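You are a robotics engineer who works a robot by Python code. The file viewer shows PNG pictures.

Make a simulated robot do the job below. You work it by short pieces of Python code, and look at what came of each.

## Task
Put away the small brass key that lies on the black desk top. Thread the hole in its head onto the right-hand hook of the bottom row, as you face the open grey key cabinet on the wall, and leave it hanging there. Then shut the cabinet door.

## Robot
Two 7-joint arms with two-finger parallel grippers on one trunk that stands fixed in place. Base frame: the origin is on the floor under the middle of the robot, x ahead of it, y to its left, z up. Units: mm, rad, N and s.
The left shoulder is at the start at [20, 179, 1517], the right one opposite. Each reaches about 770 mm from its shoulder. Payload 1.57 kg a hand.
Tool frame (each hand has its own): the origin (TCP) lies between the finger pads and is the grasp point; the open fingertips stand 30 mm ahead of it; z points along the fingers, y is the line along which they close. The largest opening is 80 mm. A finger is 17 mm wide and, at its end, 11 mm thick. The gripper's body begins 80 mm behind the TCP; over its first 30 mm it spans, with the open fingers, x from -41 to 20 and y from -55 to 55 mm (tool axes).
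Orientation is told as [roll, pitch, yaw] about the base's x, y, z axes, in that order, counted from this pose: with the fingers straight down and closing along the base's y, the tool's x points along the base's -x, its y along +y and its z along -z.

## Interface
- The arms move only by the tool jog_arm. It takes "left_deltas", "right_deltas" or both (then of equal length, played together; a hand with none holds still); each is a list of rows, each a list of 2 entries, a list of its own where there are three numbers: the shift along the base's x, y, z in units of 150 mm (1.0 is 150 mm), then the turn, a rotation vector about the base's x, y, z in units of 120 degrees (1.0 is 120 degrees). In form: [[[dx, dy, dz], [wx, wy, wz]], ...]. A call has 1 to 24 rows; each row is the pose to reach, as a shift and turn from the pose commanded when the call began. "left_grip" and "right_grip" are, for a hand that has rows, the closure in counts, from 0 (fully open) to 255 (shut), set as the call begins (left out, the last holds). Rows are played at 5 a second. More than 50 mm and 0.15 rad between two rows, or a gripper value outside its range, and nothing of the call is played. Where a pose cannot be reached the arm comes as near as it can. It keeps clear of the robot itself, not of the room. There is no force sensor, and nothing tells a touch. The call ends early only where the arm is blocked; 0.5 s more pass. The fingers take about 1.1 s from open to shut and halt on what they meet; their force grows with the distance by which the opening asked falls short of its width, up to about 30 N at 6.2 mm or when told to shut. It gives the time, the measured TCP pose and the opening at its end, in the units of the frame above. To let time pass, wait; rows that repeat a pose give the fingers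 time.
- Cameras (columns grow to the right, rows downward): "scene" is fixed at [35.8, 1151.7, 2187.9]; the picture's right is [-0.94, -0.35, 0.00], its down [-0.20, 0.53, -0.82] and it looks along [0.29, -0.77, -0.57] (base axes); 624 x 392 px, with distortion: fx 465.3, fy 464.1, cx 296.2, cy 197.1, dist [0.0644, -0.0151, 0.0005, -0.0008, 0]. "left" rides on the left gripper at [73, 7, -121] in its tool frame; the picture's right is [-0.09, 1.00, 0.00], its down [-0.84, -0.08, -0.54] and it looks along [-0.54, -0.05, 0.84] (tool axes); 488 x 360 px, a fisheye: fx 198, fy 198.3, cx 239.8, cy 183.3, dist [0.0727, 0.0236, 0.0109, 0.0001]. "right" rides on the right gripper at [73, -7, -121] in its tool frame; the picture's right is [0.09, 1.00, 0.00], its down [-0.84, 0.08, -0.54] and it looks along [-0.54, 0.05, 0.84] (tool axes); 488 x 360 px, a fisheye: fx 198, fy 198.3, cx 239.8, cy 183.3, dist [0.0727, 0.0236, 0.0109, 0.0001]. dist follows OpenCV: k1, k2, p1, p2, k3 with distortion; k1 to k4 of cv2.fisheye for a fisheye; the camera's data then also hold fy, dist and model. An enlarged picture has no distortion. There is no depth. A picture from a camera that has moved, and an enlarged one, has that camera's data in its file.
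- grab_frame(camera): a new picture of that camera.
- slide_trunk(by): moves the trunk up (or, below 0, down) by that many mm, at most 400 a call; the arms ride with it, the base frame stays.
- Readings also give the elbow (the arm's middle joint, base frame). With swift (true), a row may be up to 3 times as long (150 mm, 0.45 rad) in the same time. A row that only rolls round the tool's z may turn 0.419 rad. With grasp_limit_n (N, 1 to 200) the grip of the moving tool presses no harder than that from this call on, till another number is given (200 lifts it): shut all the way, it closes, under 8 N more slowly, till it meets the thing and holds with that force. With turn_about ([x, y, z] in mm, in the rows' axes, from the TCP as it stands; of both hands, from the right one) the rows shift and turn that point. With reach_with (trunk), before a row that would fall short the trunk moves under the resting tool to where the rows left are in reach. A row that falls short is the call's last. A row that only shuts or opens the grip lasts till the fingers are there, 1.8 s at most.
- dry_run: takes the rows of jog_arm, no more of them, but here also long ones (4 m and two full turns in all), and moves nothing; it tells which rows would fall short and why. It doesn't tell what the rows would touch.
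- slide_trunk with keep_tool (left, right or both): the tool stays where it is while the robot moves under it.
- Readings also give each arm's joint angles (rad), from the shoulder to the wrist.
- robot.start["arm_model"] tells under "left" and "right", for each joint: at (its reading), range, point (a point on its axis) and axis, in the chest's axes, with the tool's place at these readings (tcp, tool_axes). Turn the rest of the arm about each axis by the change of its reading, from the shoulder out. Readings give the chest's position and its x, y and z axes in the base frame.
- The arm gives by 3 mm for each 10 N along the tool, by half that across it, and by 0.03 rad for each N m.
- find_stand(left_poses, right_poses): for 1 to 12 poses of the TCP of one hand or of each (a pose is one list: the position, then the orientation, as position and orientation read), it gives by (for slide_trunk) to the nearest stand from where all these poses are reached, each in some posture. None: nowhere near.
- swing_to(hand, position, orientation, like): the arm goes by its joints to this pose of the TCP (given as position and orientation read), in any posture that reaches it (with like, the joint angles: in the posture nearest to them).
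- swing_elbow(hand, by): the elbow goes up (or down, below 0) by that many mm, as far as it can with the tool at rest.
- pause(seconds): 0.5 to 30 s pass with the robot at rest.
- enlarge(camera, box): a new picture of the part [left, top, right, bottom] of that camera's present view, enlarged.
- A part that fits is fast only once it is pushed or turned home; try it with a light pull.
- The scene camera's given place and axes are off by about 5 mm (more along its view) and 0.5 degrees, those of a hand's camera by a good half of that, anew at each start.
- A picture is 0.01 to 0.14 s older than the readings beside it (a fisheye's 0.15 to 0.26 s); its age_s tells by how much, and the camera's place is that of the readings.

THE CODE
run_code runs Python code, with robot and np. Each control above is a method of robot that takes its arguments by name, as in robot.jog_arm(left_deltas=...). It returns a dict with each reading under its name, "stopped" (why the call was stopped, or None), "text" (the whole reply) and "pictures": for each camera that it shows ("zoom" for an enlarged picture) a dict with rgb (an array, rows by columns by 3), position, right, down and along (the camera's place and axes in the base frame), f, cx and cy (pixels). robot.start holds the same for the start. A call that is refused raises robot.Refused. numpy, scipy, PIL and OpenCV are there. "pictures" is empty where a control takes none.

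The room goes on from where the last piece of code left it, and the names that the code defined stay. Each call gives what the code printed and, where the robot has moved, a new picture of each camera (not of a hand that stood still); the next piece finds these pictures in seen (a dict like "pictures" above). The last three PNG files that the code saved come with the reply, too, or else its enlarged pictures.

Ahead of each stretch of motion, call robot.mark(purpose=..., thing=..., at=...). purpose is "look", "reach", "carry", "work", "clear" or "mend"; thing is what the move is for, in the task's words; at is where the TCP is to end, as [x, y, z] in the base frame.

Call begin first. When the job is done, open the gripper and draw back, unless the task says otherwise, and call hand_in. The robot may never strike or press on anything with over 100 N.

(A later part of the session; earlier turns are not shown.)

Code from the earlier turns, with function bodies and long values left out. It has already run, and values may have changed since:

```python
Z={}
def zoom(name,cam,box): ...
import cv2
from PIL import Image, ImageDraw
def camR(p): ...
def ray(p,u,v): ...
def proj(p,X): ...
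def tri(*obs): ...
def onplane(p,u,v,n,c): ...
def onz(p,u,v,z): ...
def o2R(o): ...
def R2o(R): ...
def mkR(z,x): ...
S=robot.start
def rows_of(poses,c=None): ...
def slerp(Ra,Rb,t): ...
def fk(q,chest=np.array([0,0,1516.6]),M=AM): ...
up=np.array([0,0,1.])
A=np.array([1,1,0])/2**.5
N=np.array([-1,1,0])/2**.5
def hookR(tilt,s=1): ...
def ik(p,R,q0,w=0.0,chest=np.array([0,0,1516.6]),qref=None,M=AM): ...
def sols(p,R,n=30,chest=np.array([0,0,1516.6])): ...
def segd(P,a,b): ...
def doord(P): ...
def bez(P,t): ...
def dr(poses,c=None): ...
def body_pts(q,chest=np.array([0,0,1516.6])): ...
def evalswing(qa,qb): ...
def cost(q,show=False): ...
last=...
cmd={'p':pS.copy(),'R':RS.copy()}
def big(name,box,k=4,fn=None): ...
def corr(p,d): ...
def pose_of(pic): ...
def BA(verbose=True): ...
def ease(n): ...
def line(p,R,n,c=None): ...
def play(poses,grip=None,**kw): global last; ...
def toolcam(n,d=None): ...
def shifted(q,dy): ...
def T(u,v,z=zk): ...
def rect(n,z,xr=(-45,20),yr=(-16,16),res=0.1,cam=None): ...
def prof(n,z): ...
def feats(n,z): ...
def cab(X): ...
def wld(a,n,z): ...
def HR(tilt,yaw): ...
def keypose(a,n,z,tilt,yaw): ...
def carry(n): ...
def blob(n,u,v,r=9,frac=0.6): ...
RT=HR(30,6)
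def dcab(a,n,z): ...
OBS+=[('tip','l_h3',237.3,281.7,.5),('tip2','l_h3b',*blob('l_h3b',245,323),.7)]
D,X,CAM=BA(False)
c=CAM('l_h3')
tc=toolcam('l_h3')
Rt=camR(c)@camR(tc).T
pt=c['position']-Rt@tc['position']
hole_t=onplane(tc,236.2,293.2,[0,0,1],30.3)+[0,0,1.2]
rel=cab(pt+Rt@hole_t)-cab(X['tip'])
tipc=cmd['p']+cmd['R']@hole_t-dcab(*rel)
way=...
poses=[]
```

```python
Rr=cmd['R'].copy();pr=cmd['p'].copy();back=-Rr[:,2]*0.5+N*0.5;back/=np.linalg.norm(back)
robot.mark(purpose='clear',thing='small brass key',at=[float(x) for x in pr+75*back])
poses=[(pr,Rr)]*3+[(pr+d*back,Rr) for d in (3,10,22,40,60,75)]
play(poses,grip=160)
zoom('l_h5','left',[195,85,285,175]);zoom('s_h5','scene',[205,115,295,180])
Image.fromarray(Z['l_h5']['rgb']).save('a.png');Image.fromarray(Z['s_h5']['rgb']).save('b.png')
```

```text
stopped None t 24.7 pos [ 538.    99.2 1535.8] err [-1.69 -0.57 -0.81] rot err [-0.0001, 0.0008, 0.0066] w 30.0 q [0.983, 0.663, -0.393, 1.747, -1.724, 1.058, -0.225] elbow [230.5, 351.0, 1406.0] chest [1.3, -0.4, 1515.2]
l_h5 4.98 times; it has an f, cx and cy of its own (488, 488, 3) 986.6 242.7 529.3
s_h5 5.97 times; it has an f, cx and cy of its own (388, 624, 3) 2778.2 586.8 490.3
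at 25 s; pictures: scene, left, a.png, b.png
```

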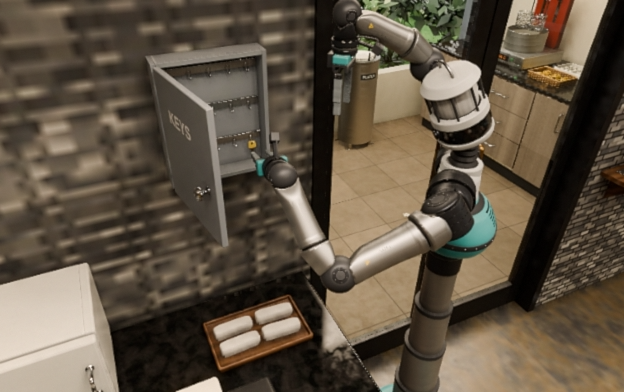

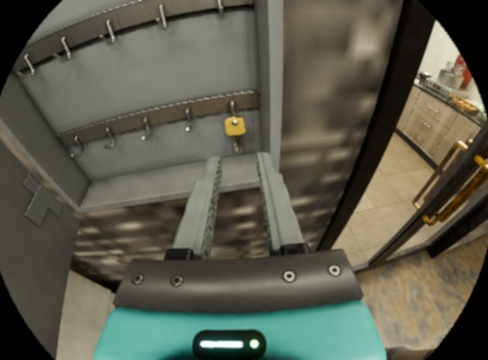

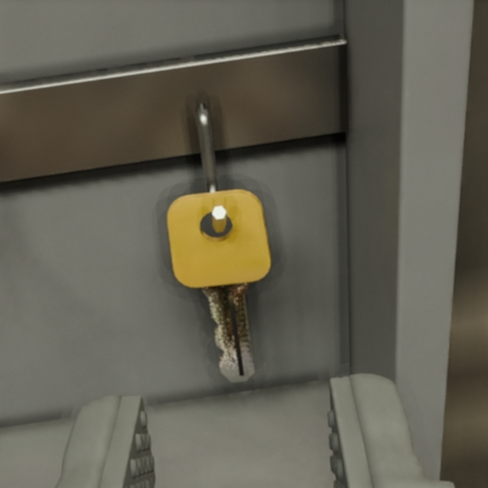

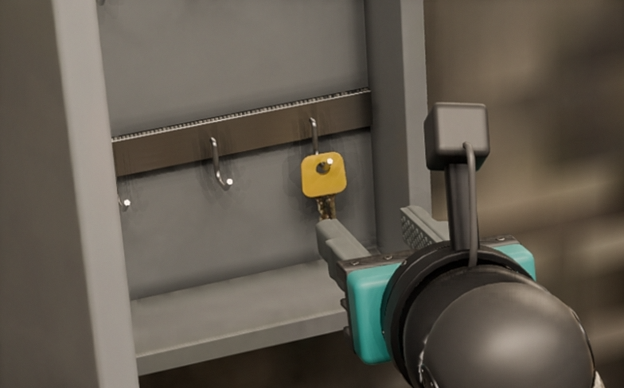

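```python
cs=corr(Z['s_cabtop'],D['s']);cb=corr(Z['s_cabbot'],D['s'])
for nm,u,v in (('TRF',541,80),('TLF',66,145),('TLF_in',86,143),('hinge_out',77,158),('hinge_in',99,153),('free_out',297,333),('free_in',321,324)):
    print(nm,cab(onz(cs,u,v,1808.5)))
for nm,u,v in (('BRF',418,95),('BLF',79,172),('hinge_out',86,184),('free_out',251,379),('free_in',269,373)):
    print(nm,cab(onz(cb,u,v,1450)))
ho_=onz(cs,77,158,1808.5);fo_=onz(cs,297,333,1808.5);dd=(fo_-ho_);Ld=np.linalg.norm(dd);dd/=Ld;dn=np.array([dd[1],-dd[0],0]);print(Ld,dd,dn,'open deg',np.degrees(np.arccos(dd@-A)))
kb=onplane(cb,199,178,dn,dn@ho_);print('knob base',kb,cab(kb),(kb-ho_)@dd)
for d_ in (20,25,30,35): print(d_,proj(cb,kb+d_*dn))
zoom('s_knob','scene',[180,175,225,210]);zoom('l_door5','left',[0,130,100,300])
Image.fromarray(Z['s_knob']['rgb']).save('a.png');Image.fromarray(Z['l_door5']['rgb']).save('b.png')
```

```text
TRF [   1.31    0.52 1808.5 ]
TLF [ 300.38    3.44 1808.5 ]
TLF_in [ 289.03    4.67 1808.5 ]
hinge_out [ 298.55   29.25 1808.5 ]
hinge_in [ 285.36   25.72 1808.5 ]
free_out [ 247.87  322.32 1808.5 ]
free_in [ 234.71  316.81 1808.5 ]
BRF [   1.36    1.67 1450.  ]
BLF [ 298.1     2.96 1450.  ]
hinge_out [ 296.67   22.94 1450.  ]
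free_out [ 245.26  310.01 1450.  ]
free_in [ 232.15  308.98 1450.  ]
297.41425341102456 [-0.82  0.58  0.  ] [0.58 0.82 0.  ] open deg 80.18888552283234
knob base [ 539.37  390.17 1596.59] [ 256.    275.28 1596.59] 249.67371022979137
20 [[170.41 187.62]]
25 [[163.19 190.05]]
30 [[155.93 192.49]]
35 [[148.64 194.95]]
s_knob 11.10 times; it has an f, cx and cy of its own (388, 624, 3) 5165.2 1348.1 245.2
l_door5 0.96 times; it has an f, cx and cy of its own (488, 488, 3) 190.6 408.6 79.1
at 25 s; pictures: a.png, b.png
```

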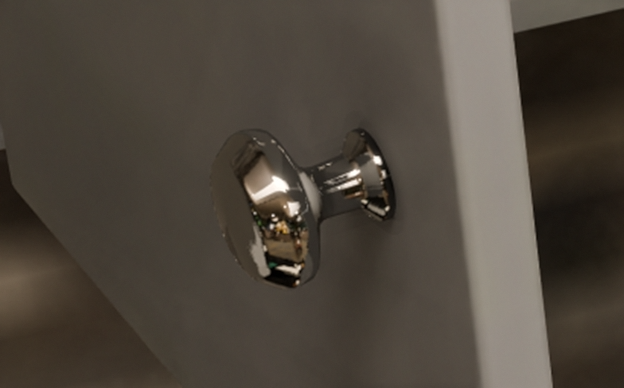

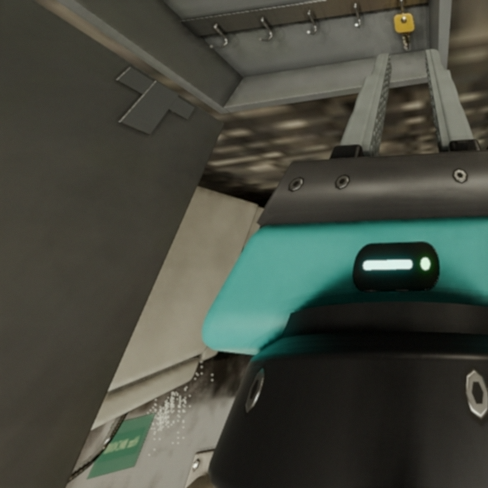

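```python
TIP=np.array([0,0,32.5]);HG=np.array([298.0,21.0]);zp=1525;rp=268
def doorpose(th,gap=0,tilt=5):
    t=np.radians(th);c_=HG+rp*np.array([-np.cos(t),np.sin(t)])+gap*np.array([np.sin(t),np.cos(t)])
    R=HR(tilt,0);return wld(c_[0]+11,c_[1],zp)-R@TIP,R
f0=cmd['p']+cmd['R']@TIP;pe,Re=doorpose(80,14);fe=pe+Re@TIP
Pd=[f0,wld(60,250,1530),wld(110,400,zp),wld(330,430,zp),fe]
ts=np.linspace(0,1,300);C=np.array([bez(Pd,t) for t in ts]);s=np.r_[0,np.cumsum(np.linalg.norm(np.diff(C,axis=0),axis=1))];print(s[-1])
around=[]
for x in ease(17):
    t=np.interp(x*s[-1],s,ts);R=slerp(cmd['R'],Re,min(1,x*1.3));around.append((bez(Pd,t)-R@TIP,R))
def doord2(P):
    c_=cab(P);d=segd(c_[:2],np.array([291,20.]),np.array([239.5,311.]))-8;return np.hypot(d,max(1449-P[2],P[2]-1809,0))
q=np.array(last['left_joint angles'])
for p,R in around:
    q,e=ik(p,R,q,w=0.5)
    L=[(p+R@np.array(v),r) for v,r in (([0,0,24],13),([0,0,-20],17),([0,0,-60],20),([-10,35,-95],32),([-10,-35,-95],32),([73,7,-130],32),([0,0,-155],45),([0,0,-210],45))]
    print(cab(p+R@TIP).round(),q,'%.1f'%e,'door %.0f'%min(doord2(x)-r for x,r in L),fk(q)[2][3].round())
arc=[doorpose(th) for th in 80-77*ease(18)]
print(dr(around)['text']);print(dr(around[1::2]+[around[-1]]+arc[1::2]+[doorpose(0)])['text'])
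print(proj(S['pictures']['scene'],[[397,594,1520],[350,620,1520]]))
```

```text
529.2464059337314
[  48.   53. 1529.] [ 0.95  0.7  -0.36  1.78 -1.69  1.06 -0.24] 0.0 door 116 [ 222.  359. 1405.]
[  50.   73. 1529.] [ 0.9   0.75 -0.31  1.83 -1.66  1.06 -0.24] 0.0 door 114 [ 208.  371. 1401.]
[  53.   99. 1529.] [ 0.82  0.81 -0.24  1.88 -1.6   1.05 -0.25] 0.0 door 114 [ 189.  386. 1398.]
[  57.  130. 1529.] [ 0.72  0.88 -0.13  1.93 -1.53  1.05 -0.28] 0.0 door 105 [ 165.  402. 1394.]
[  63.  164. 1529.] [ 0.59  0.93  0.02  1.97 -1.45  1.06 -0.33] 0.0 door 94 [ 140.  414. 1389.]
[  72.  200. 1529.] [ 0.45  0.95  0.21  1.97 -1.37  1.12 -0.39] 0.0 door 85 [ 117.  419. 1381.]
[  85.  237. 1528.] [ 0.35  0.94  0.39  1.95 -1.3   1.2  -0.47] 0.0 door 84 [ 100.  420. 1371.]
[ 103.  274. 1528.] [ 0.29  0.92  0.53  1.88 -1.24  1.3  -0.55] 0.0 door 91 [  90.  420. 1366.]
[ 126.  308. 1527.] [ 0.27  0.93  0.61  1.76 -1.19  1.38 -0.63] 0.0 door 92 [  85.  422. 1367.]
[ 155.  337. 1527.] [ 0.3   0.96  0.64  1.6  -1.15  1.46 -0.73] 0.0 door 70 [  86.  427. 1376.]
[ 188.  359. 1526.] [ 0.38  1.01  0.6   1.4  -1.13  1.52 -0.85] 0.0 door 55 [  94.  434. 1393.]
[ 223.  370. 1526.] [ 0.55  1.05  0.46  1.16 -1.13  1.57 -0.97] 0.0 door 49 [ 111.  438. 1416.]
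[ 257.  367. 1525.] [ 0.85  1.05  0.26  0.88 -1.21  1.65 -1.1 ] 0.0 door 46 [ 143.  435. 1445.]
[ 279.  347. 1525.] [ 1.11  1.    0.11  0.65 -1.32  1.67 -1.2 ] 0.0 door 38 [ 171.  426. 1472.]
[ 284.  321. 1525.] [ 1.15  0.95  0.08  0.64 -1.35  1.63 -1.2 ] 0.0 door 27 [ 184.  418. 1473.]
[ 281.  301. 1525.] [ 1.1   0.92  0.09  0.72 -1.35  1.59 -1.16] 0.0 door 19 [ 188.  413. 1463.]
[ 276.  287. 1525.] [ 1.06  0.9   0.1   0.79 -1.34  1.55 -1.12] 0.0 door 13 [ 189.  409. 1454.]
every row is in reach
every row is in reach
[[223.57 290.17]
 [239.28 306.05]]
at 25 s; pictures: scene
```

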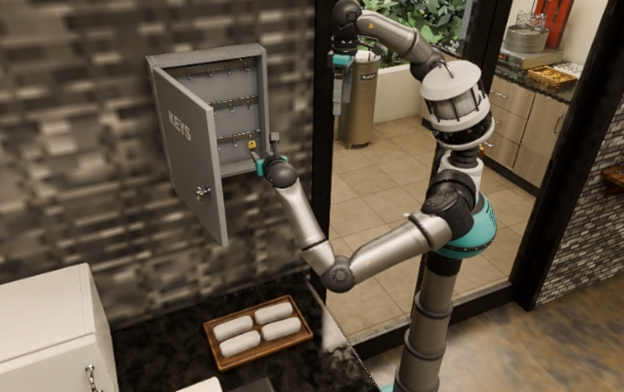

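```python
robot.mark(purpose='reach',thing='cabinet door',at=[float(x) for x in pe])
play(around,grip=255)
zoom('l_d6','left',[170,60,370,260]);zoom('s_d6','scene',[140,160,300,300])
Image.fromarray(Z['l_d6']['rgb']).save('a.png');Image.fromarray(Z['s_d6']['rgb']).save('b.png')
```

```text
stopped None t 28.6 pos [ 519.9  434.9 1526.4] err [-2.35 -1.03 -1.43] rot err [-0.0013, 0.0006, 0.0019] w 0.0 q [1.042, 0.967, -0.054, 0.803, -1.18, 1.478, -1.138] elbow [179.2, 418.0, 1459.7] chest [-0.6, 0.5, 1517.1]
l_d6 2.00 times; it has an f, cx and cy of its own (488, 488, 3) 396.7 160.9 308.3
s_d6 2.77 times; it has an f, cx and cy of its own (388, 624, 3) 1290.6 521.5 103.1
at 29 s; pictures: scene, left, a.png, b.png
```

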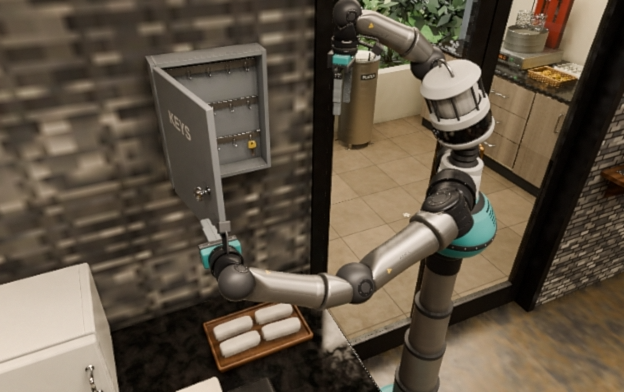

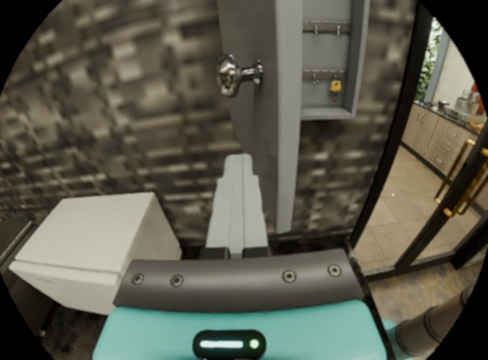

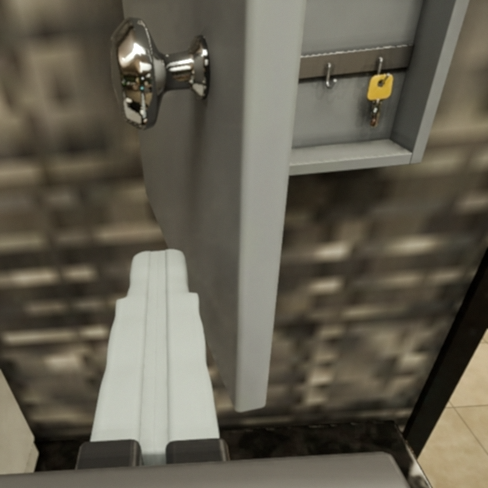

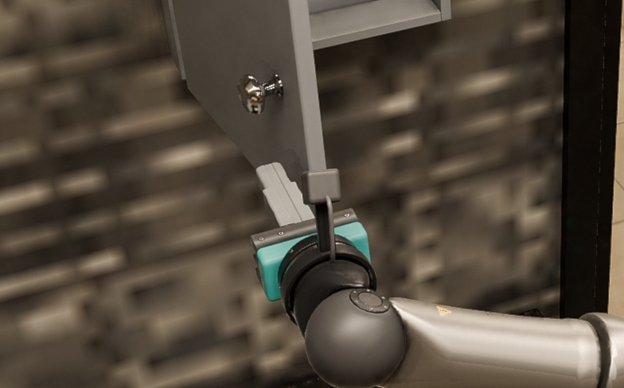

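```python
c=corr(Z['l_d6'],D['l']);c2=corr(Z['s_d6'],D['s'])
for nm,a,b in (('free_out',(236,411),(251,379)),('free_in',(267,407),(269,373)),('BRF',(421,162),(418,95)),('knob',(203,66),(199,178)),('hinge_out',(146,190),(86,184))):
    P_,e=tri((c,*a),(cb,*b));print(nm,cab(P_),e)
arc=[doorpose(80,7)]+[doorpose(th) for th in 80-77*ease(21)]
pp=[(cmd['p'],cmd['R'])]+arc;print([round(np.linalg.norm(pp[i+1][0]-pp[i][0])) for i in range(len(arc))]);print(dr(arc)['text'])
```

```text
free_out [ 245.55  309.14 1449.42] [0.48, 0.48]
free_in [ 230.98  306.59 1447.98] [0.6, 0.6]
BRF [   0.15   -3.25 1447.61] [0.75, 0.75]
knob [ 254.36  267.48 1591.49] [0.09, 0.09]
hinge_out [ 297.77   38.73 1460.91] [1.09, 1.09]
[7, 15, 10, 13, 15, 17, 19, 20, 21, 22, 23, 23, 23, 22, 21, 20, 19, 17, 15, 13, 10, 8]
every row is in reach
at 29 s; pictures: scene
```

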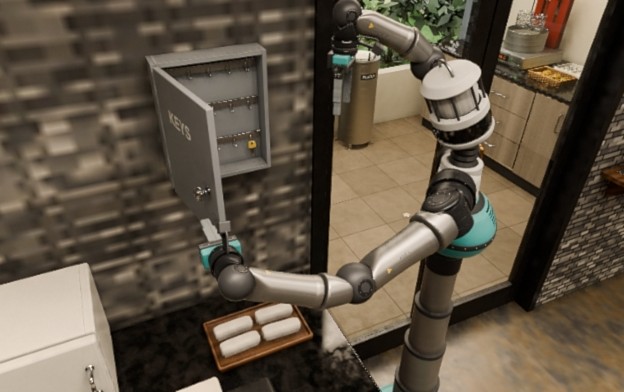

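```python
HG=np.array([298.0,17.0]);rp=270
arc=[doorpose(80,6)]+[doorpose(th) for th in 80-78*ease(20)]+[doorpose(th) for th in (1.0,0.4,0.1)]
robot.mark(purpose='work',thing='cabinet door',at=[float(x) for x in arc[-1][0]])
play(arc)
print(cab(np.array(last['left_position'])+o2R(last['left_orientation'])@TIP))
zoom('l_d7','left',[200,60,340,220]);zoom('s_d7','scene',[135,30,285,124]);zoom('r_d7','right',[195,180,315,270])
Image.fromarray(np.hstack([Z['l_d7']['rgb'],Z['r_d7']['rgb']])).save('a.png');Image.fromarray(Z['s_d7']['rgb']).save('b.png')
```

```text
stopped None t 33.8 pos [ 545.1   77.9 1528.5] err [-0.23  0.57  0.67] rot err [-0.0008, 0.0015, 0.0019] w 0.0 q [0.881, 0.672, -0.471, 1.861, -1.934, 0.77, -0.059] elbow [218.4, 350.2, 1386.8] chest [-1.8, 0.4, 1517.8]
[  39.3    18.04 1525.65]
l_d7 2.62 times; it has an f, cx and cy of its own (488, 488, 3) 519.0 146.0 384.0
s_d7 4.15 times; it has an f, cx and cy of its own (388, 624, 3) 1931.9 666.4 690.1
r_d7 3.75 times; it has an f, cx and cy of its own (488, 488, 3) 742.6 179.2 72.8
at 34 s; pictures: scene, left, a.png, b.png
```

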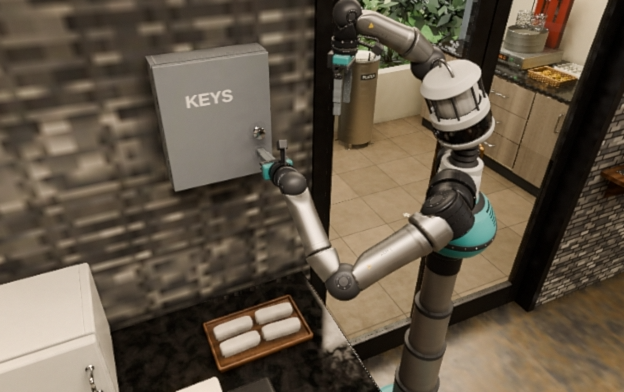

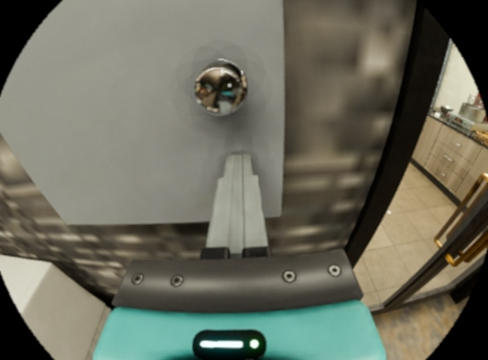

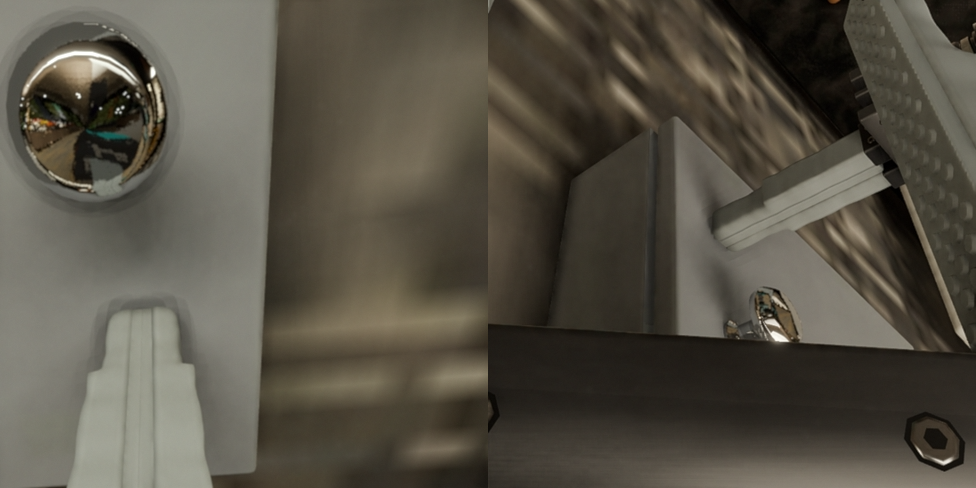

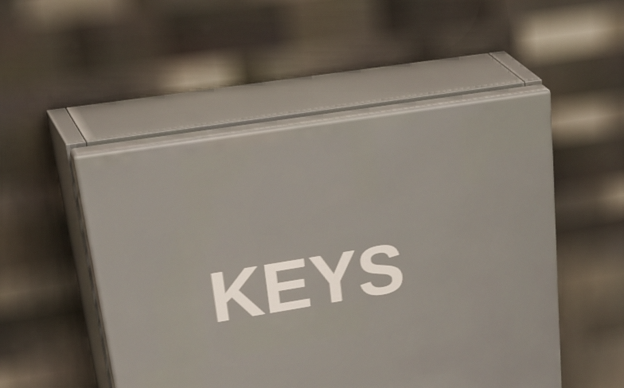

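```python
zoom('s_g1','scene',[240,38,280,63]);zoom('s_g2','scene',[140,52,180,77]);zoom('r_g','right',[222,200,272,250])
Image.fromarray(np.hstack([Z['s_g2']['rgb'],Z['s_g1']['rgb']])).save('a.png');Image.fromarray(Z['r_g']['rgb']).save('b.png')
big('s_d7',(30,90,150,190),6,'c.png');a_=Image.open('c.png');big('s_d7',(460,35,580,135),6,'c.png');b_=Image.open('c.png');Image.fromarray(np.hstack([np.array(a_),np.array(b_)])).save('c.png')
```

```text
s_g1 15.50 times; it has an f, cx and cy of its own (388, 624, 3) 7214.4 869.0 2458.3
s_g2 15.50 times; it has an f, cx and cy of its own (388, 624, 3) 7214.4 2400.4 2234.2
r_g 9.19 times; it has an f, cx and cy of its own (488, 488, 3) 1820.5 174.6 -150.2
Traceback (most recent call last):
  File "code46", line 4, in <module>
    big('s_d7',(30,90,150,190),6,'c.png');a_=Image.open('c.png');big('s_d7',(460,35,580,135),6,'c.png');b_=Image.open('c.png');Image.fromarray(np.hstack([np.array(a_),np.array(b_)])).save('c.png')
                                                                                                                                                          ~~~~~~~~^^^^
OSError: unrecognized data stream contents when reading image file
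at 34 s; pictures: a.png, b.png, c.png
```

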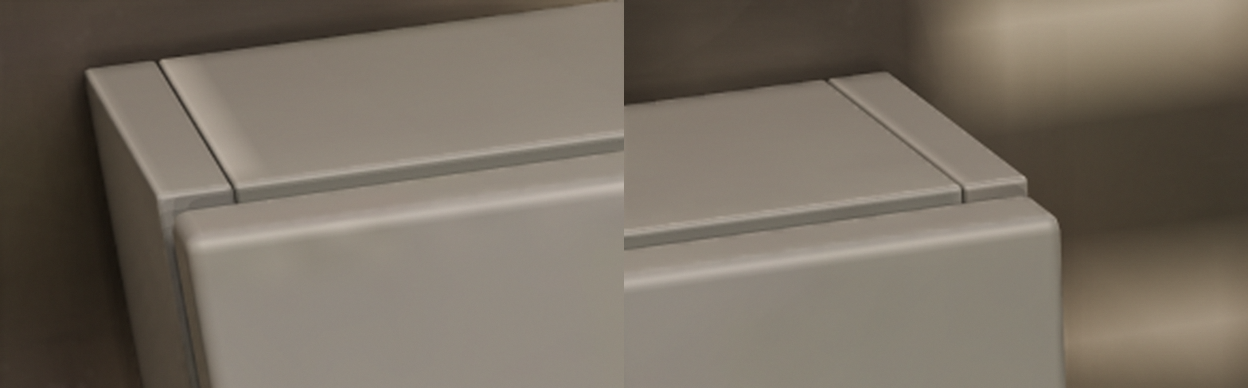

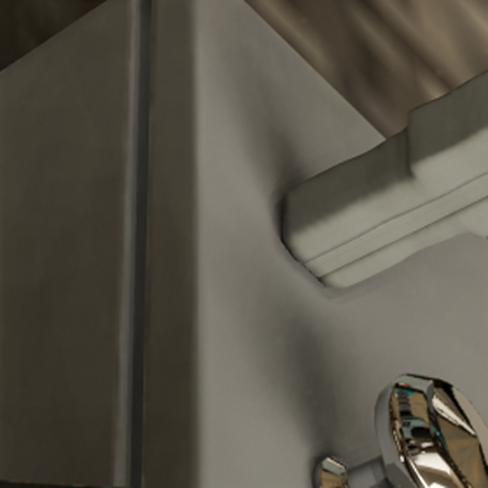

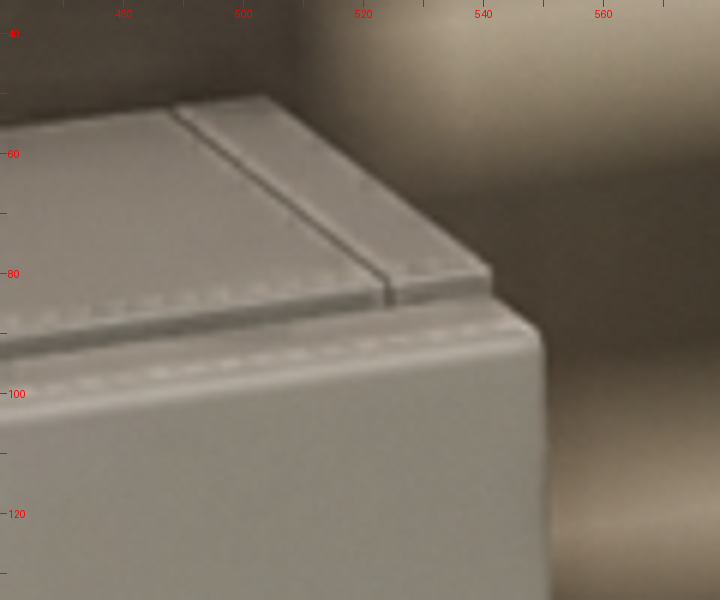

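```python
play(line(cmd['p']-3.5*N,cmd['R'],2))
zoom('s_g1b','scene',[240,38,280,63]);zoom('r_gb','right',[222,200,272,250])
Image.fromarray(np.hstack([Z['s_g1']['rgb'],Z['s_g1b']['rgb']])).save('a.png');Image.fromarray(np.hstack([Z['r_g']['rgb'],Z['r_gb']['rgb']])).save('b.png')
for k in ('r_g','r_gb'):
    v=Z[k]['rgb'][240:260].astype(float).mean((0,2));d=np.gradient(cv2.GaussianBlur(v[None],(0,0),1.5)[0]);print(k,170+np.argmax(d[170:220]),v[115:160:2].round())
```

```text
stopped None t 34.4 pos [ 545.2   77.9 1528.5] err [-2.6   3.05  0.67] rot err [-0.0023, -0.0012, 0.0038] w 0.0 q [0.887, 0.668, -0.475, 1.854, -1.934, 0.771, -0.063] elbow [215.9, 349.3, 1384.7] chest [-0.8, 1.1, 1516.3]
s_g1b 15.50 times; it has an f, cx and cy of its own (388, 624, 3) 7214.4 869.0 2458.3
r_gb 9.19 times; it has an f, cx and cy of its own (488, 488, 3) 1820.5 174.6 -150.2
r_g 197 [53. 55. 58. 60. 70. 80. 83. 79. 68. 63. 49. 40. 39. 38. 37. 42. 55. 52. 51. 54. 54. 54. 54.]
r_gb 192 [56. 61. 75. 85. 84. 78. 69. 62. 50. 39. 37. 36. 36. 37. 46. 49. 49. 53. 54. 54. 54. 54. 55.]
at 34 s; pictures: scene, a.png, b.png
```

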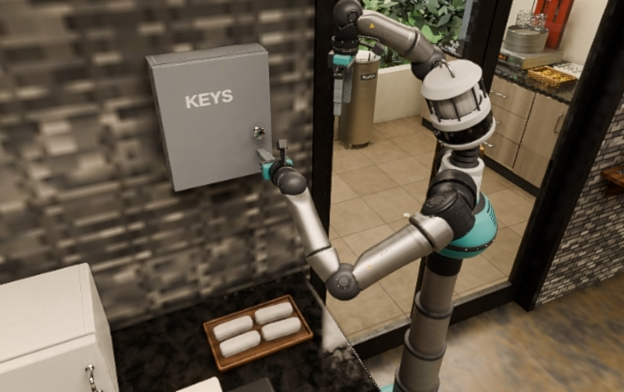

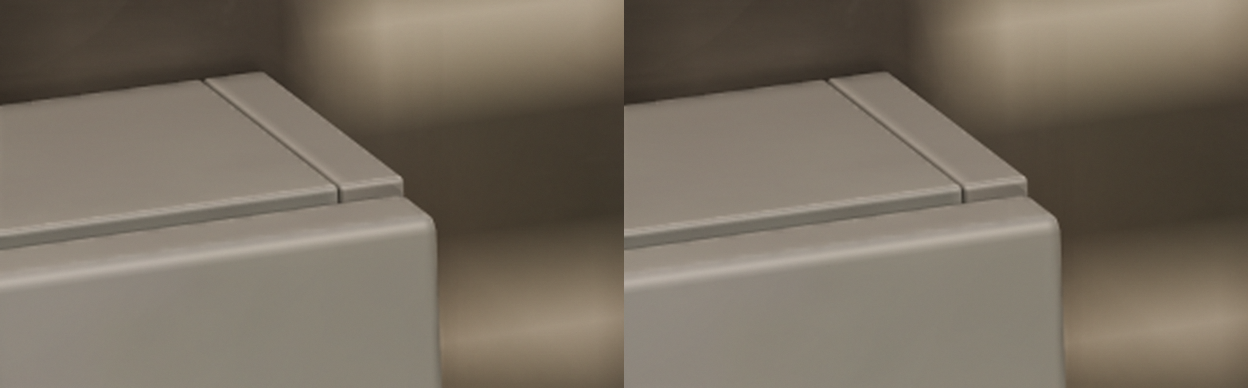

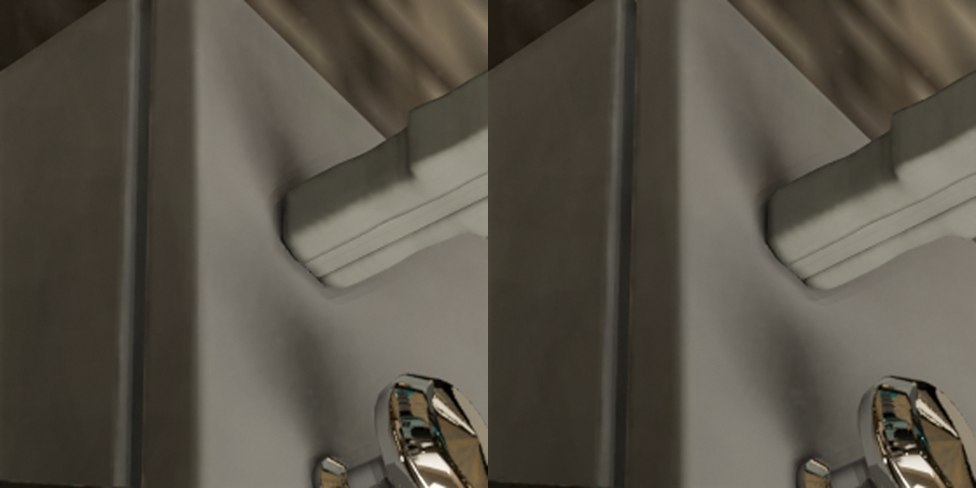

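```python
pr=cmd['p'].copy();Rr=cmd['R'].copy()
robot.mark(purpose='clear',thing='cabinet door',at=[float(x) for x in pr+130*N-25*up])
play([(pr+d*N-up*25*(d/130)**2,Rr) for d in (12,30,55,82,105,122,130)],grip=0)
zoom('s_g1c','scene',[240,38,280,63]);zoom('s_fin','scene',[120,30,400,392])
Image.fromarray(np.hstack([Z['s_g1b']['rgb'],Z['s_g1c']['rgb']])).save('a.png');Image.fromarray(Z['s_fin']['rgb']).save('b.png')
s0=S['pictures']['scene']['rgb'];s1=robot.grab_frame(camera='scene')['pictures']['scene']['rgb'];Image.fromarray(np.hstack([s0,s1])).save('c.png')
```

```text
stopped None t 36.2 pos [ 455.9  166.5 1504.5] err [ 0.02 -0.27  1.67] rot err [-0.0005, -0.0002, 0.0028] w 79.6 q [0.384, 1.059, -0.091, 2.143, -1.559, 0.625, -0.232] elbow [98.3, 432.6, 1391.4] chest [-0.3, -0.3, 1516.7]
s_g1c 15.50 times; it has an f, cx and cy of its own (388, 624, 3) 7214.4 869.0 2458.3
s_fin 1.08 times; it has an f, cx and cy of its own (388, 624, 3) 502.9 347.9 179.6
at 36 s; pictures: scene, left, a.png, b.png, c.png
```

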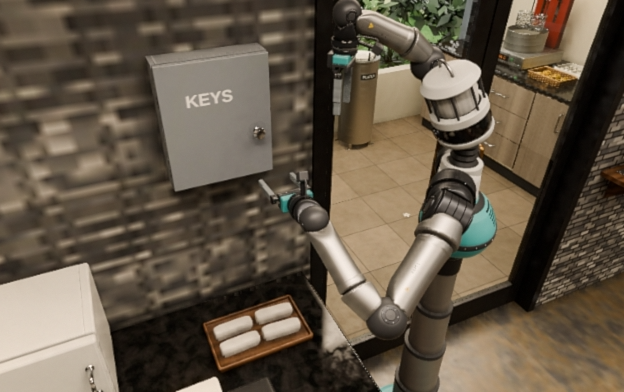

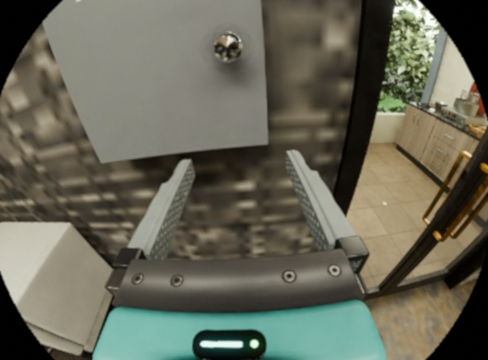

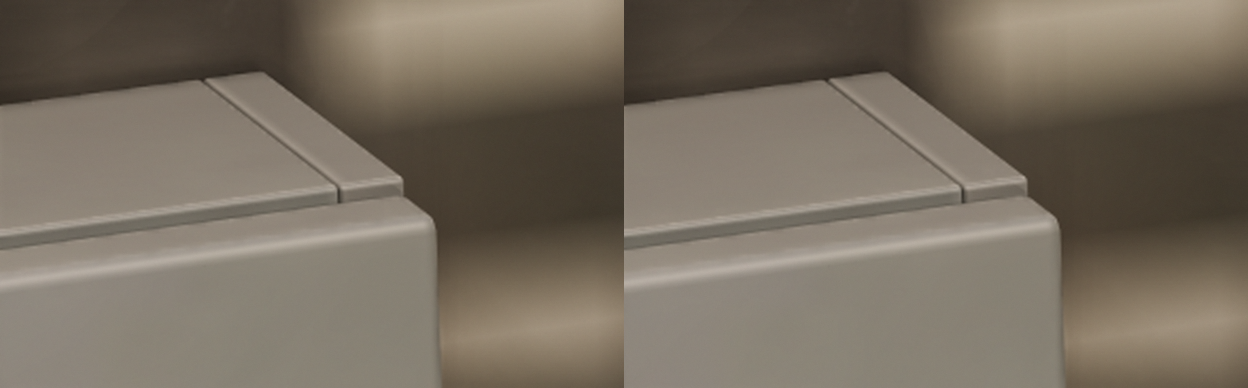

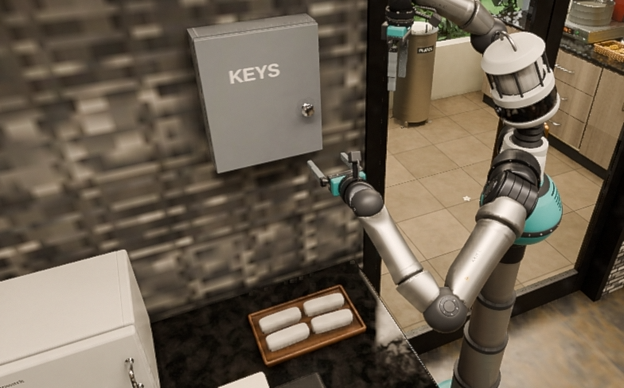

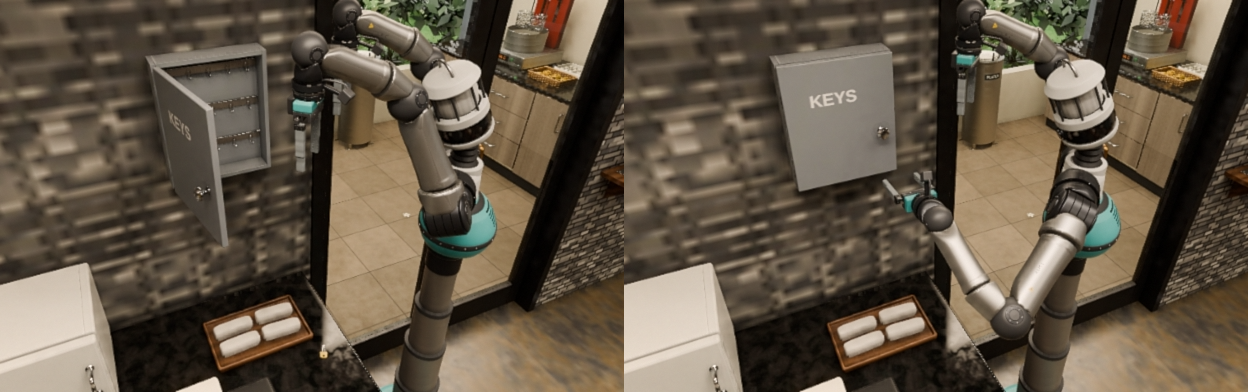

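Request:
hand_in()

```text
Handed in.
```

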